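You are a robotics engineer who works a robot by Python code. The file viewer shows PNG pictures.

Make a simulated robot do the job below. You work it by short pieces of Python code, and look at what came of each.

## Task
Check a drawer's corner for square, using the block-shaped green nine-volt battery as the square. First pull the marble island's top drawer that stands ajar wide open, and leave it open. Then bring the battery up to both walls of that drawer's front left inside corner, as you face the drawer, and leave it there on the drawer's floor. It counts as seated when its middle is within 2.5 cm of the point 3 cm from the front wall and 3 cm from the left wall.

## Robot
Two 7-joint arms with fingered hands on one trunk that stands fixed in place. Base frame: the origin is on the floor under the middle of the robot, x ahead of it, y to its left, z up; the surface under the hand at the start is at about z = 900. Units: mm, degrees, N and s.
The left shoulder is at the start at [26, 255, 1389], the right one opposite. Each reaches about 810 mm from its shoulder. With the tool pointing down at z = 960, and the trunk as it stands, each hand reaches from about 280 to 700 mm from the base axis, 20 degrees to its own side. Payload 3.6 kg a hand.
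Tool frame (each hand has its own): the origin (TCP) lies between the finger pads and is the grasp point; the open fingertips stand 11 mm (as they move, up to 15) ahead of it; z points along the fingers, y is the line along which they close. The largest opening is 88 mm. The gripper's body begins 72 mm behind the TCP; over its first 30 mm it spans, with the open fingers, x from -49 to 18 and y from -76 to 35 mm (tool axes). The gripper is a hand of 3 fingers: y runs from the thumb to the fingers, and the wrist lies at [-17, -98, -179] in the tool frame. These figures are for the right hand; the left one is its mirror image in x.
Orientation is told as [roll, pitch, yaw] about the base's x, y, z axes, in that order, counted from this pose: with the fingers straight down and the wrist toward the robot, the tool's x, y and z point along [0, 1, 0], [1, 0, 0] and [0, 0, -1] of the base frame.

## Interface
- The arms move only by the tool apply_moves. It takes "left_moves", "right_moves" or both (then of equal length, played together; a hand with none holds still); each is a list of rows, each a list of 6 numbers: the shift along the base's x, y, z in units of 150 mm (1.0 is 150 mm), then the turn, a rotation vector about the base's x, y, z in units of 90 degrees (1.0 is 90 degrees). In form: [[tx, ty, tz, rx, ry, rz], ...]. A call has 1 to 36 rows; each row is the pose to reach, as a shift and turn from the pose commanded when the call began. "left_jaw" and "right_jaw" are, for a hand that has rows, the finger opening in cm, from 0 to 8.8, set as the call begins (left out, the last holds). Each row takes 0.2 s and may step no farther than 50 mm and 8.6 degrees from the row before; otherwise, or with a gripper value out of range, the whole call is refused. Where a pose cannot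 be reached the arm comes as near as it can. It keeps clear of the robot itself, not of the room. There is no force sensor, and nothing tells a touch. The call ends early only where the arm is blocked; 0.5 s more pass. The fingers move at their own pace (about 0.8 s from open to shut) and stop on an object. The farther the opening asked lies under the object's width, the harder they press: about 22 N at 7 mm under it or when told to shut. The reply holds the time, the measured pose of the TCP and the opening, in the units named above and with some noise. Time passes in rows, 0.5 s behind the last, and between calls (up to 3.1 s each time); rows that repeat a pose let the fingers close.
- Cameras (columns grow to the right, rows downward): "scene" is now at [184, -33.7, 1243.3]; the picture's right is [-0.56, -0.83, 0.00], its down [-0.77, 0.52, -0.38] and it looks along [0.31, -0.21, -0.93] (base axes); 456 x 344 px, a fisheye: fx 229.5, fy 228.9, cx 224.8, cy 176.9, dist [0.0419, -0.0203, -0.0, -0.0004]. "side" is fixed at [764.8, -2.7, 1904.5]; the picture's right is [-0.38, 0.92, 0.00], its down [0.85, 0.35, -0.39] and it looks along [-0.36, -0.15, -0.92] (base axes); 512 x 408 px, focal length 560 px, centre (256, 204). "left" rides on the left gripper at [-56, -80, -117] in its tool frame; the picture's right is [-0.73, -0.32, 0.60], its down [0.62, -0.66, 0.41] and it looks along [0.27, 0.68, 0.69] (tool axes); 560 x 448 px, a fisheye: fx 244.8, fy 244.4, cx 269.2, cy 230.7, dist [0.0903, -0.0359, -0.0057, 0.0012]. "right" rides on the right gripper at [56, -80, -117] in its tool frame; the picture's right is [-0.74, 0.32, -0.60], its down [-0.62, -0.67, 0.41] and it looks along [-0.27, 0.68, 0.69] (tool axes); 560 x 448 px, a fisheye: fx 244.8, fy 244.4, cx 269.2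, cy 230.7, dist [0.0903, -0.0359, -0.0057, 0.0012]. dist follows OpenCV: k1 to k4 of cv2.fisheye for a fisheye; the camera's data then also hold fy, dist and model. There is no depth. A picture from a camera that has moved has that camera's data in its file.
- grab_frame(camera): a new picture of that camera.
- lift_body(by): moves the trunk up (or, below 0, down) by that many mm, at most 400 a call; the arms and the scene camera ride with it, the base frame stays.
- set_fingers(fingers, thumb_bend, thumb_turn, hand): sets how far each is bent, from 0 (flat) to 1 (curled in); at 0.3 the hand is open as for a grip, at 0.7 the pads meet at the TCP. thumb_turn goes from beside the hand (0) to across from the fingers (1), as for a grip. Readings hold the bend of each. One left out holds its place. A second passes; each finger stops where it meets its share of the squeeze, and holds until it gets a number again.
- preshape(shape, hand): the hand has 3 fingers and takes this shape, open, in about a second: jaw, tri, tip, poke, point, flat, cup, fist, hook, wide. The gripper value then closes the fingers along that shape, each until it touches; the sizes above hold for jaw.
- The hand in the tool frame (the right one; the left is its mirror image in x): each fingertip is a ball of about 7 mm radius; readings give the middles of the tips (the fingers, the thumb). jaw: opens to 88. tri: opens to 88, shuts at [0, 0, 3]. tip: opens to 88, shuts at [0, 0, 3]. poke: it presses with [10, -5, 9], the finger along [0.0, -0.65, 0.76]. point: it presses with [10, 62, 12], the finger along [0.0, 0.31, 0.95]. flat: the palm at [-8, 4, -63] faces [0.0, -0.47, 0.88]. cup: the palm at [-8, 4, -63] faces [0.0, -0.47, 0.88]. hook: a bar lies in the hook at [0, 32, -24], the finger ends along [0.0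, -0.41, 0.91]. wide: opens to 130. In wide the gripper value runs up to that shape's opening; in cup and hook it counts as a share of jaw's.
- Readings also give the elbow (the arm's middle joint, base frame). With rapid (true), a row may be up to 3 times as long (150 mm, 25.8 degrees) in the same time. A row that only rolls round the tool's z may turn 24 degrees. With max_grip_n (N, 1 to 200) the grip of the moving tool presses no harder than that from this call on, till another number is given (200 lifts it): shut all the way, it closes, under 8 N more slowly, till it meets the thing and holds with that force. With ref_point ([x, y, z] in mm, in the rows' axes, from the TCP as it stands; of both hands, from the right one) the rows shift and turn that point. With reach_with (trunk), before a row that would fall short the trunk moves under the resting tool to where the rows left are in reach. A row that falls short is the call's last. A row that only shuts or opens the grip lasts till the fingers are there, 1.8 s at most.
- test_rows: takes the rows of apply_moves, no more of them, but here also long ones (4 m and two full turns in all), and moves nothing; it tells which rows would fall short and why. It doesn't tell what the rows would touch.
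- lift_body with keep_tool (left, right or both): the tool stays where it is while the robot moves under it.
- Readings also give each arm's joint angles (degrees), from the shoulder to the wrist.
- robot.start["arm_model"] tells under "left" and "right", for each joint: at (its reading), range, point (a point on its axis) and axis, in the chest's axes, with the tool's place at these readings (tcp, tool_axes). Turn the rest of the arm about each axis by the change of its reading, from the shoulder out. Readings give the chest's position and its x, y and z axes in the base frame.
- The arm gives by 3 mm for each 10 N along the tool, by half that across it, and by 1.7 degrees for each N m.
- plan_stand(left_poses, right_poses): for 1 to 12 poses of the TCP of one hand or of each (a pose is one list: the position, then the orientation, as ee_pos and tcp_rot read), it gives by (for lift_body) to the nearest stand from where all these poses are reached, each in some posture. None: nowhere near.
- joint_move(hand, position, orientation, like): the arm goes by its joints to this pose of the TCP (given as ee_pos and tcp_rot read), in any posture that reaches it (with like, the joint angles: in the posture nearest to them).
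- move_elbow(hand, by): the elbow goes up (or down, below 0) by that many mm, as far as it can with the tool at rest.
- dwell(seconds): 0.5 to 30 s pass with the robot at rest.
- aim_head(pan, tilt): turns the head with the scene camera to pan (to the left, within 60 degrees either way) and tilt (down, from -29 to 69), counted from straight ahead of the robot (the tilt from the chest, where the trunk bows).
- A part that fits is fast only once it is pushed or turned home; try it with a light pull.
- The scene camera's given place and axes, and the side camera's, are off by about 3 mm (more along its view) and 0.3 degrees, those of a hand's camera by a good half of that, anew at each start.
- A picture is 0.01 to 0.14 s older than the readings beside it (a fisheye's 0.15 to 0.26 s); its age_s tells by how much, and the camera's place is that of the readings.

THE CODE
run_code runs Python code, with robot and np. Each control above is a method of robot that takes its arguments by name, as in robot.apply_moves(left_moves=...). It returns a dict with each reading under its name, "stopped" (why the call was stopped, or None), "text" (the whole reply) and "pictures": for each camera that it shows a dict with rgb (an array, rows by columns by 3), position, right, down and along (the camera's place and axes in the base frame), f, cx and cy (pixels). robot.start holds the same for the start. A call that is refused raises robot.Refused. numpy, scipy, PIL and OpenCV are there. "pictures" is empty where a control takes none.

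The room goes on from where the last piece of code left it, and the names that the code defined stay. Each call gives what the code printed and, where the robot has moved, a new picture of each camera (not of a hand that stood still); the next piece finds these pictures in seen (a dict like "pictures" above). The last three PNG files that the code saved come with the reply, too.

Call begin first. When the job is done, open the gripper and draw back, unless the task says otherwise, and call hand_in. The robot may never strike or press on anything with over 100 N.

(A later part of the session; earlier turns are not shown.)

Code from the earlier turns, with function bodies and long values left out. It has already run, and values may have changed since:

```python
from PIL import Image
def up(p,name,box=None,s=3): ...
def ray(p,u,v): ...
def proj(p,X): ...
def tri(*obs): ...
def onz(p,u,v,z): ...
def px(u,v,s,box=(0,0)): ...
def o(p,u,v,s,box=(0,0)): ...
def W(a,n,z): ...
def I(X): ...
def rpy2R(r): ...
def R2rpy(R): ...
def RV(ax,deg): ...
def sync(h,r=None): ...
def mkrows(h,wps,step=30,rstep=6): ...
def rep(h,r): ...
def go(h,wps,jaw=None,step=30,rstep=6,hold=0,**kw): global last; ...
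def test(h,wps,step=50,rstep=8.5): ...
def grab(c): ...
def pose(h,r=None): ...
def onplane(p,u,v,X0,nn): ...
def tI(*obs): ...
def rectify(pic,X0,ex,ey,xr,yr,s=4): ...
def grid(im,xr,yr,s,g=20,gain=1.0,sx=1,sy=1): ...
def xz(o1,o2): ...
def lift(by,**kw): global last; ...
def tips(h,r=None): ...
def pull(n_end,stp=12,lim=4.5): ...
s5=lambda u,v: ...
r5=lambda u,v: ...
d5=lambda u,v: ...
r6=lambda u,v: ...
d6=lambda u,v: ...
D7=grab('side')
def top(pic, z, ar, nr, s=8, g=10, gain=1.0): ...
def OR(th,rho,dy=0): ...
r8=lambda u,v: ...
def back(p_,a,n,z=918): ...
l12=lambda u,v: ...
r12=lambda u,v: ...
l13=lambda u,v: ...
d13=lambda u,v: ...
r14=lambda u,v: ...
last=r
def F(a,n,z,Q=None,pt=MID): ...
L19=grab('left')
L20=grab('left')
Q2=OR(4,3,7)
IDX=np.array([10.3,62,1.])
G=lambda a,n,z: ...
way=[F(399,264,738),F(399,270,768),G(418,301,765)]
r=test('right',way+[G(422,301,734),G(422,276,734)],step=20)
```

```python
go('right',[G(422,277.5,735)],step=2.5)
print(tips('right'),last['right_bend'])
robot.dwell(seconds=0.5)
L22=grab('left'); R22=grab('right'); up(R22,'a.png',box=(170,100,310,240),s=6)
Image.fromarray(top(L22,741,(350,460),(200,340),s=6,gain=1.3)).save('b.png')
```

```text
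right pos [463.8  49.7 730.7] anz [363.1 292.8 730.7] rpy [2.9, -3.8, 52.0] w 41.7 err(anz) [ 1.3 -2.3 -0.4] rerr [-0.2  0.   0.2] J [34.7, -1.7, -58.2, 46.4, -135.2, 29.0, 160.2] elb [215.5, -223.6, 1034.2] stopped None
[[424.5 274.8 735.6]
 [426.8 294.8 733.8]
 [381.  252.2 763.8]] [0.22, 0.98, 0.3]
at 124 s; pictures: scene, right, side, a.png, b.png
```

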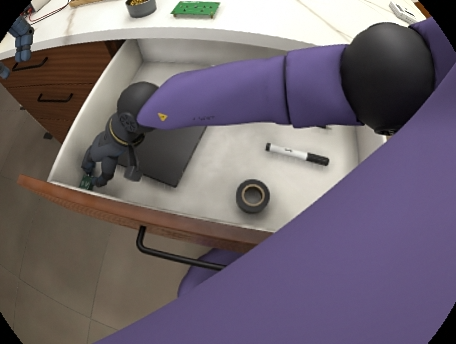

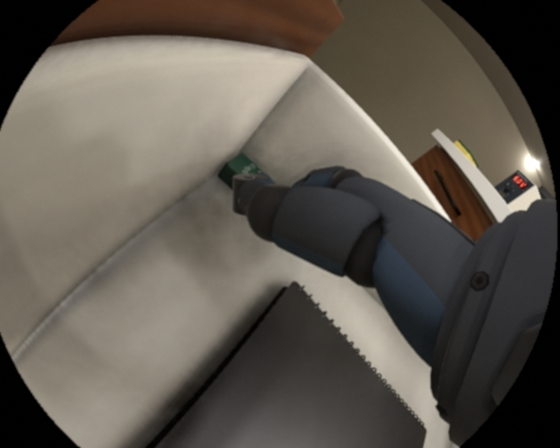

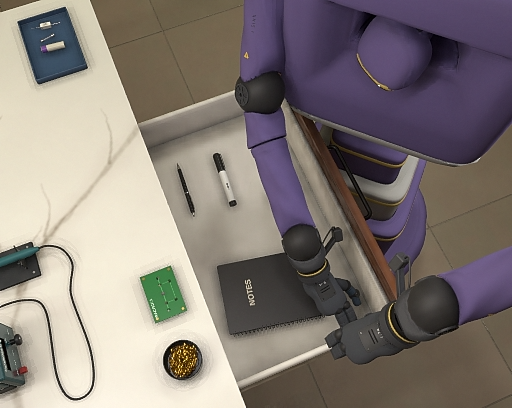

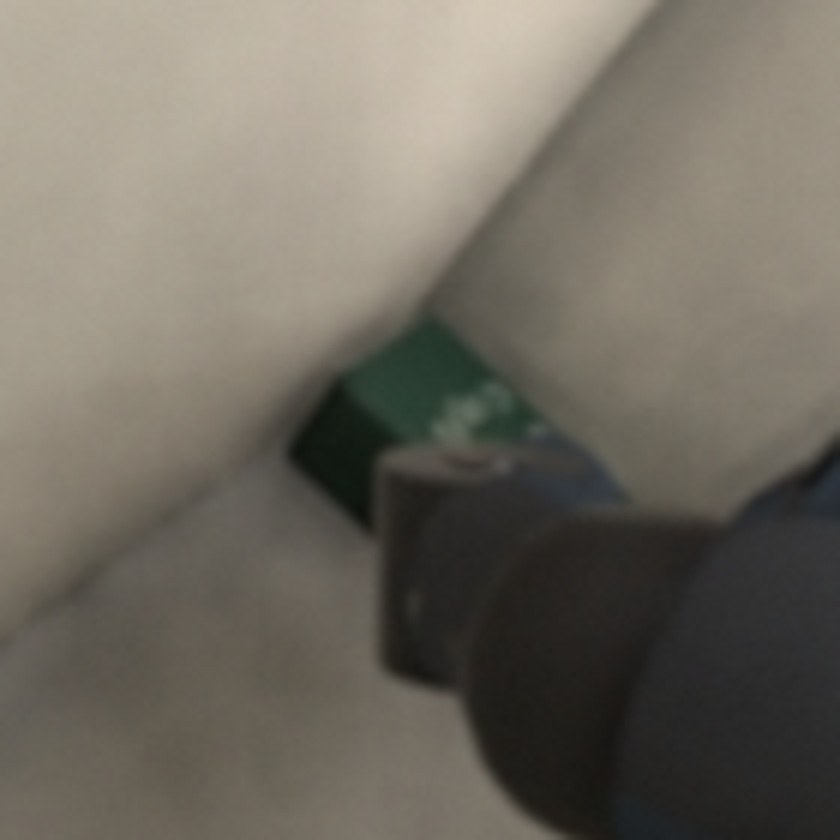

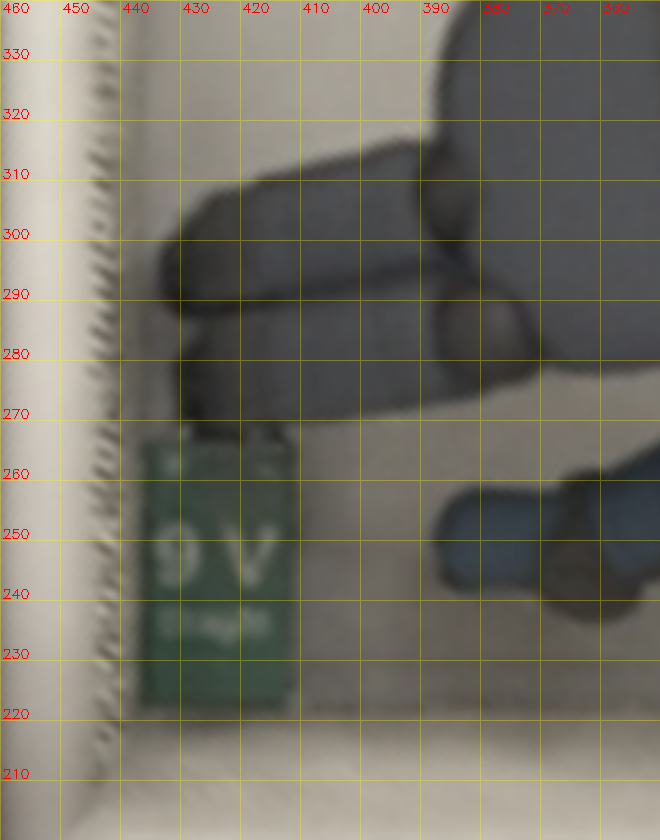

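```python
go('right',[G(422,275,735)],step=1.3)
print(tips('right'))
go('right',[G(421,292,736),G(415,298,765)],step=5)
go('right',[G(390,330,830),G(350,360,930)],step=15)
robot.dwell(seconds=0.5)
L23=grab('left'); R23=grab('right'); 
Image.fromarray(np.hstack([top(L23,741,(370,460),(200,300),s=7,gain=1.4),top(R23,724.5,(370,460),(200,300),s=7,gain=1.4)])).save('b.png')
```

```text
right pos [461.6  50.7 731.6] anz [362.3 290.6 731.6] rpy [3.0, -3.9, 51.9] w 40.5 err(anz) [ 0.5 -2.   0.5] rerr [-0.1  0.1  0.1] J [34.4, -1.7, -58.1, 46.9, -136.1, 29.2, 161.0] elb [215.0, -220.6, 1032.1] stopped None
[[422.1 272.7 736. ]
 [425.2 292.6 734.2]
 [381.5 252.1 765.9]]
right pos [472.8  28.4 760.5] anz [354.4 314.2 760.5] rpy [2.9, -3.9, 52.0] w 39.1 err(anz) [-0.4 -1.3 -0.6] rerr [-0.1 -0.   0.2] J [35.2, 4.4, -58.6, 57.8, -137.0, 35.0, 165.9] elb [220.8, -252.6, 1033.5] stopped None
right pos [469.8 -60.2 927.3] anz [289.6 374.8 927.3] rpy [2.8, -4.0, 52.0] w 39.3 err(anz) [-0.1 -2.8  1.2] rerr [-0.1 -0.2  0.2] J [29.4, 17.3, -36.4, 98.7, -138.6, 69.5, 168.5] elb [196.2, -331.6, 1030.6] stopped None
at 131 s; pictures: scene, right, side, b.png
```

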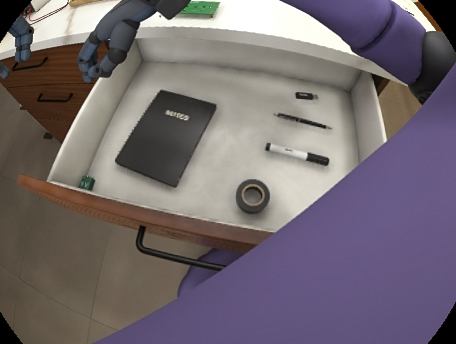

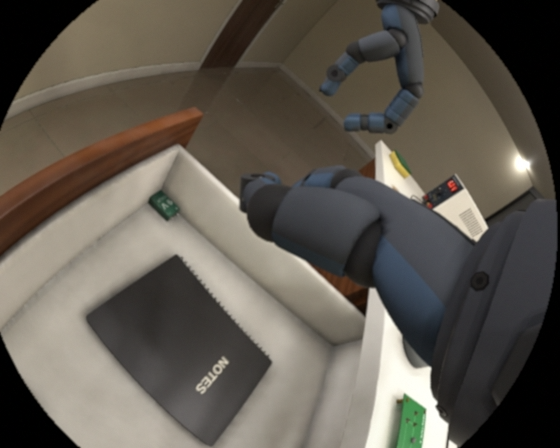

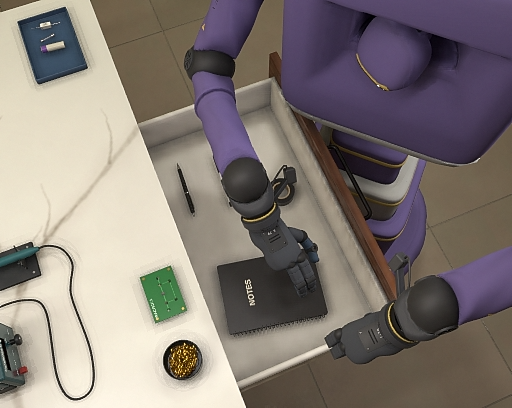

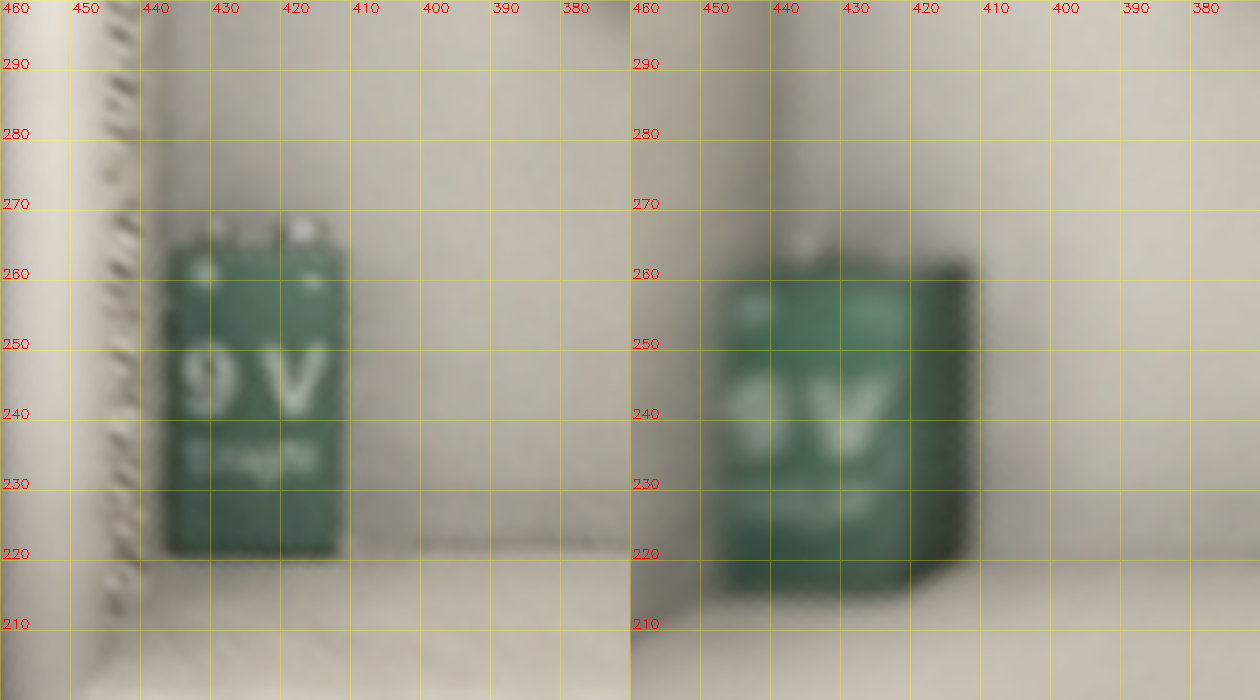

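```python
r=robot.preshape(shape='jaw',hand='right'); last=r
lift(100)
wl=[(W(540,220,1120),rpy2R([0,0,-30])),(W(560,120,1120),rpy2R([0,0,-20]))]
r=test('left',wl)
if 'every row' in r['text']: go('left',wl,jaw=8.8,step=30)
wr=[(W(150,480,1080),rpy2R([0,-5,30]))]
r=test('right',wr)
if 'every row' in r['text']: go('right',wr,jaw=8.8,step=30)
robot.dwell(seconds=2)
D24=grab('side');S24=grab('scene');R24=grab('right')
Image.fromarray(np.hstack([top(D7,865,(380,500),(160,280),s=5),top(D24,865,(380,500),(160,280),s=5)])).save('a.png')
up(D24,'b.png',box=(100,40,450,408),s=3.5)
up(R24,'c.png',box=(0,60,330,448),s=3)
```

```text
left [ 465.9  336.1 1098. ] [-0.1, 10.1, -45.0]
right [ 290.4  376.5 1025.4] [3.0, -3.8, 52.1]
[11.0, 0.3, 1386.5] [[0.9998, 0.0, -0.0195], [0.0, 1.0, -0.0001], [0.0195, 0.0001, 0.9998]] None
6 rows: every row is in reach
left fingertips at the last pose, as now bent (base frame): [[497.0, 294.0, 1118.0], [504.0, 313.0, 1118.0], [461.0, 318.0, 1119.0]]
left pos [ 479.7  310.7 1120.4] anz [ 558.9  119.5 1120.4] rpy [0.1, -0.2, -20.1] w 82.4 err(anz) [-1.1 -0.5  0.4] rerr [ 0.  -0.2 -0.1] J [60.1, 66.8, -68.6, 110.8, 59.8, -53.4, 27.9] elb [158.2, 531.6, 1322.5] stopped None
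4 rows: every row is in reach
right fingertips at the last pose, as now bent (base frame): [[485.0, -199.0, 1082.0], [495.0, -216.0, 1082.0], [401.0, -259.0, 1075.0]]
right pos [ 444.9 -233.5 1079.6] anz [ 149.5  479.7 1079.6] rpy [0.1, -5.3, 29.9] w 86.5 err(anz) [-0.5 -0.3 -0.4] rerr [ 0.2 -0.2 -0.1] J [11.2, 18.8, -2.9, 118.7, -145.6, 84.9, 167.2] elb [107.2, -351.6, 1103.7] stopped None
at 140 s; pictures: scene, right, left, side, a.png, b.png, c.png
```

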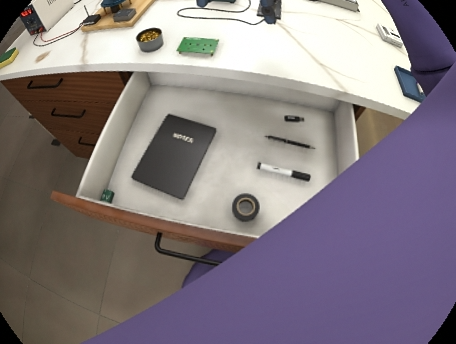

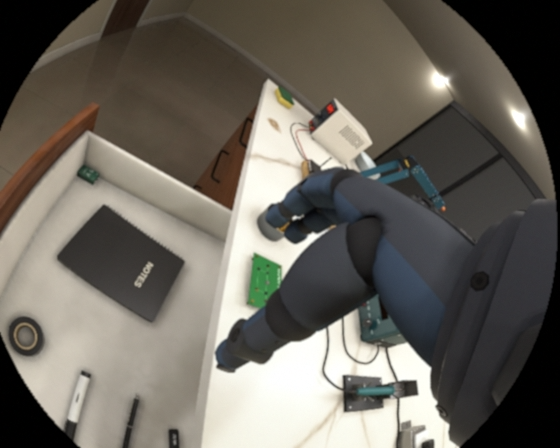

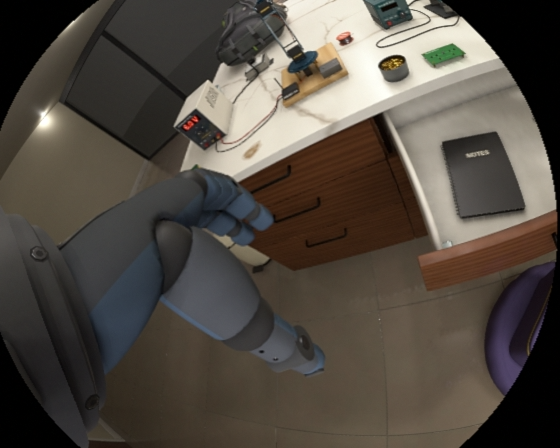

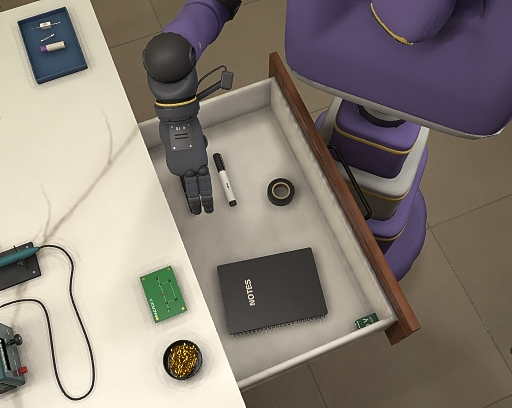

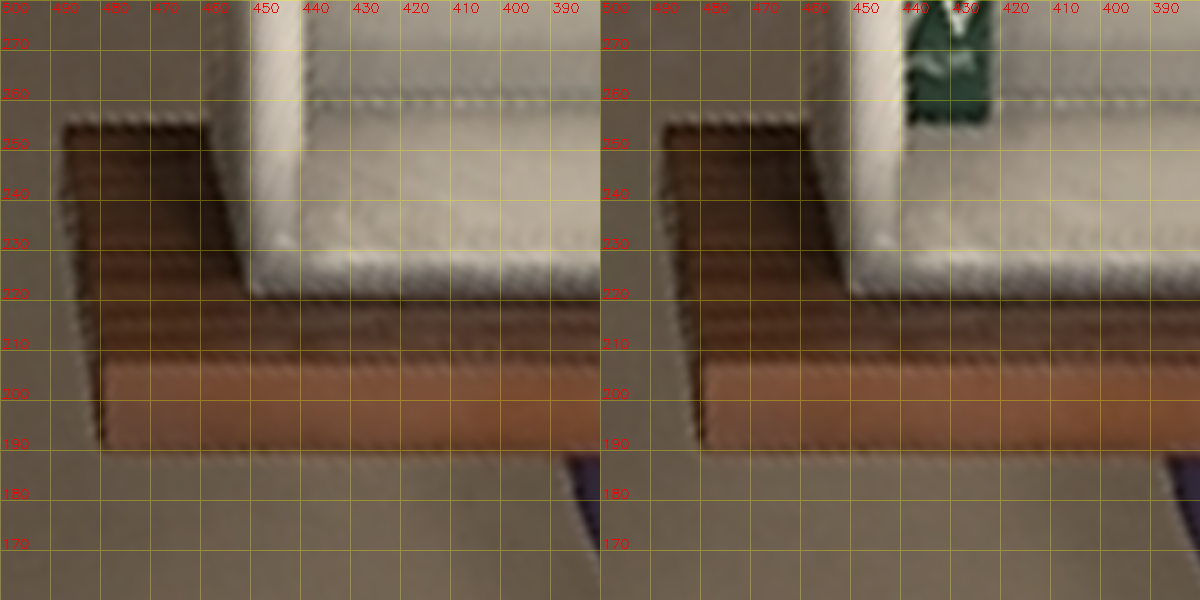

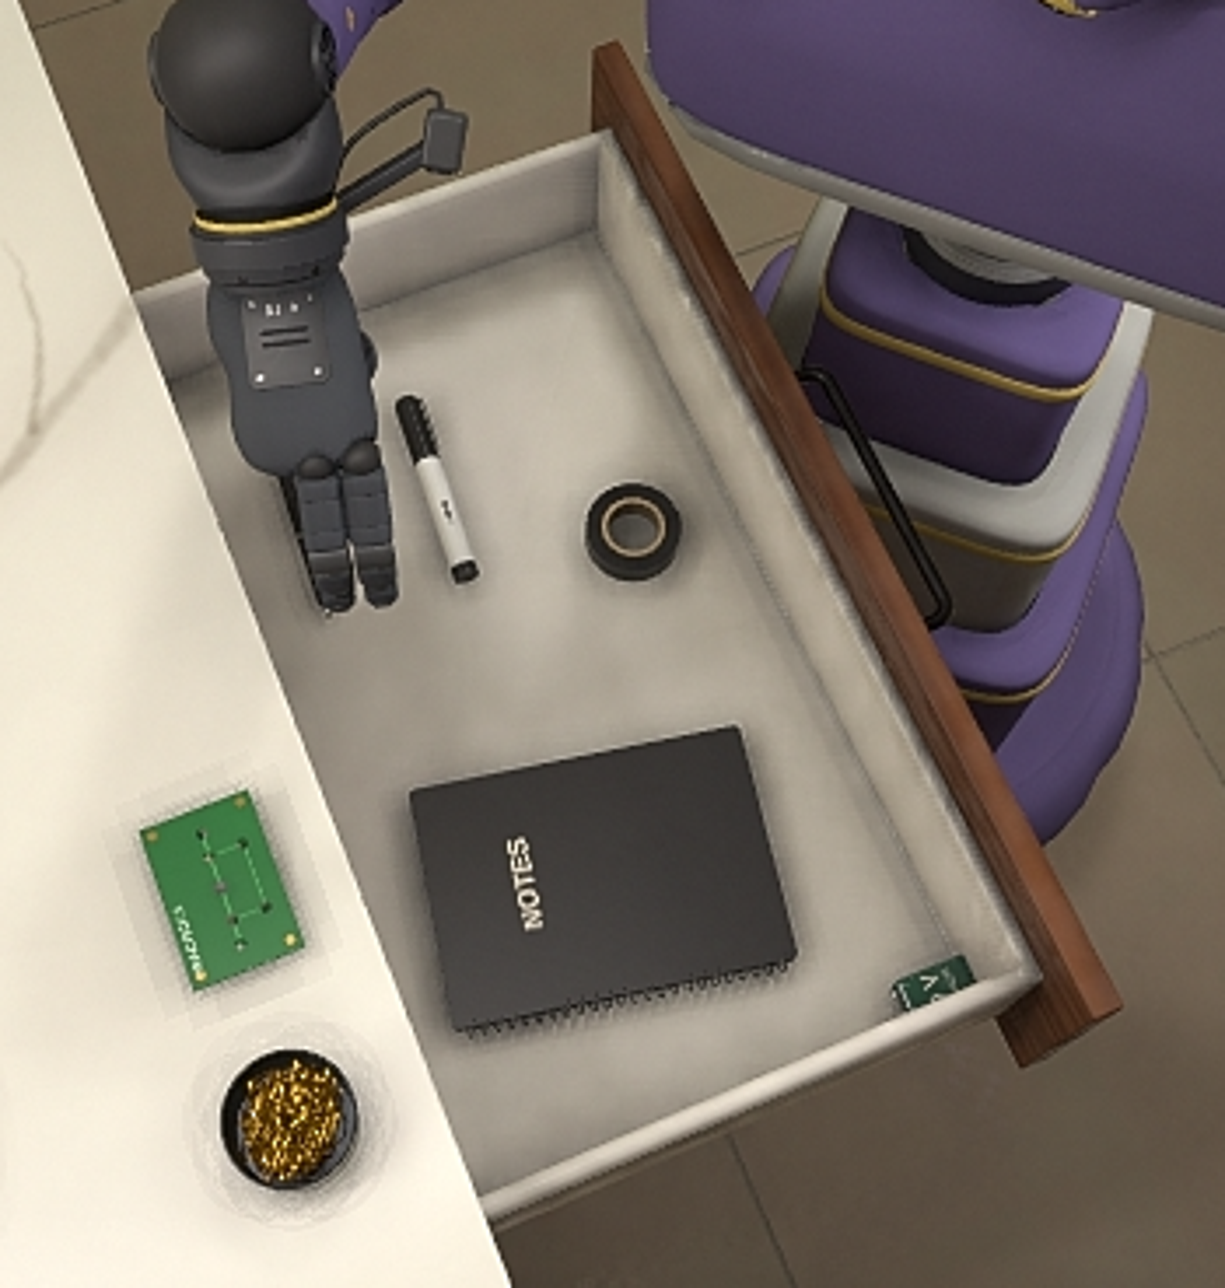

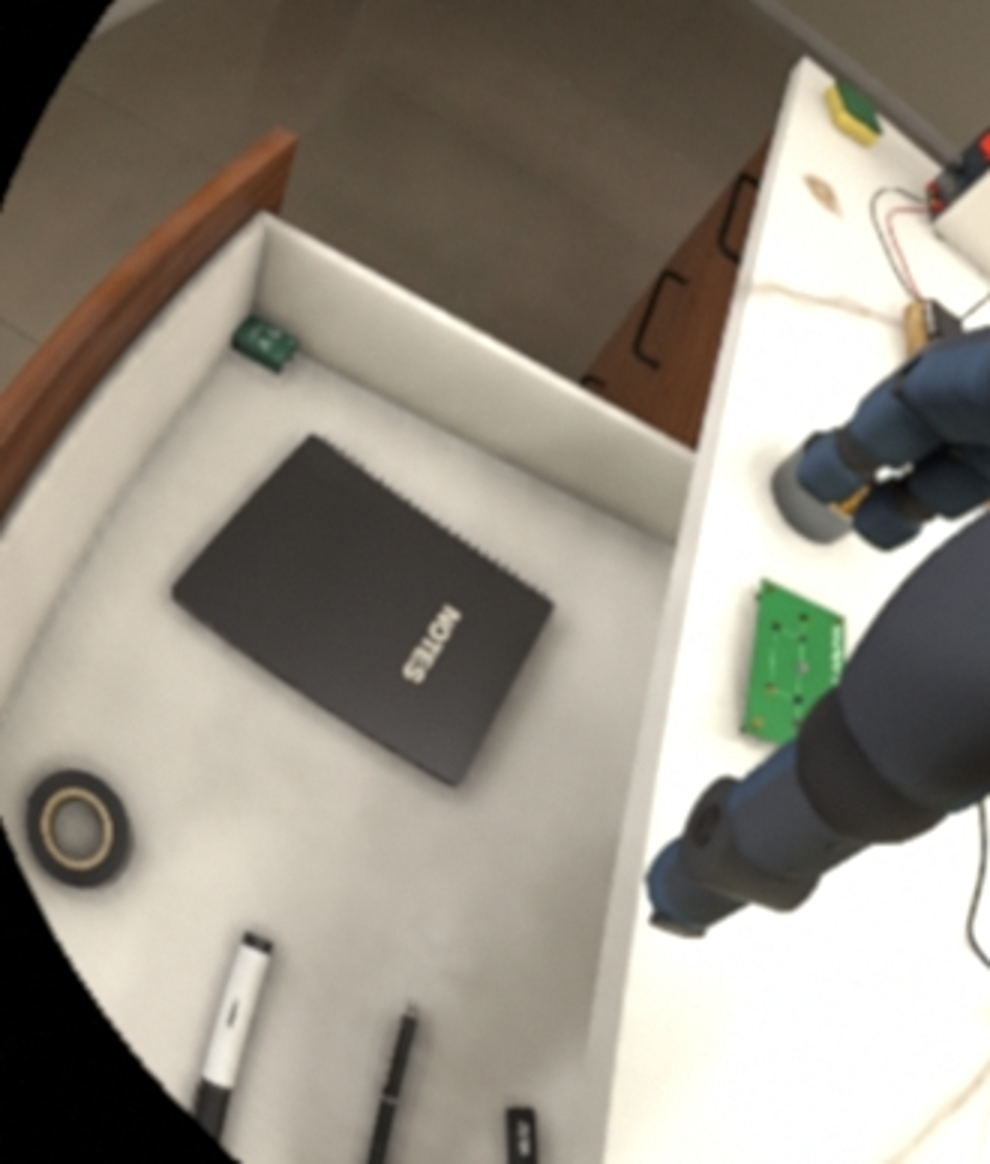

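Request:
hand_in()

```text
Handed in.
```

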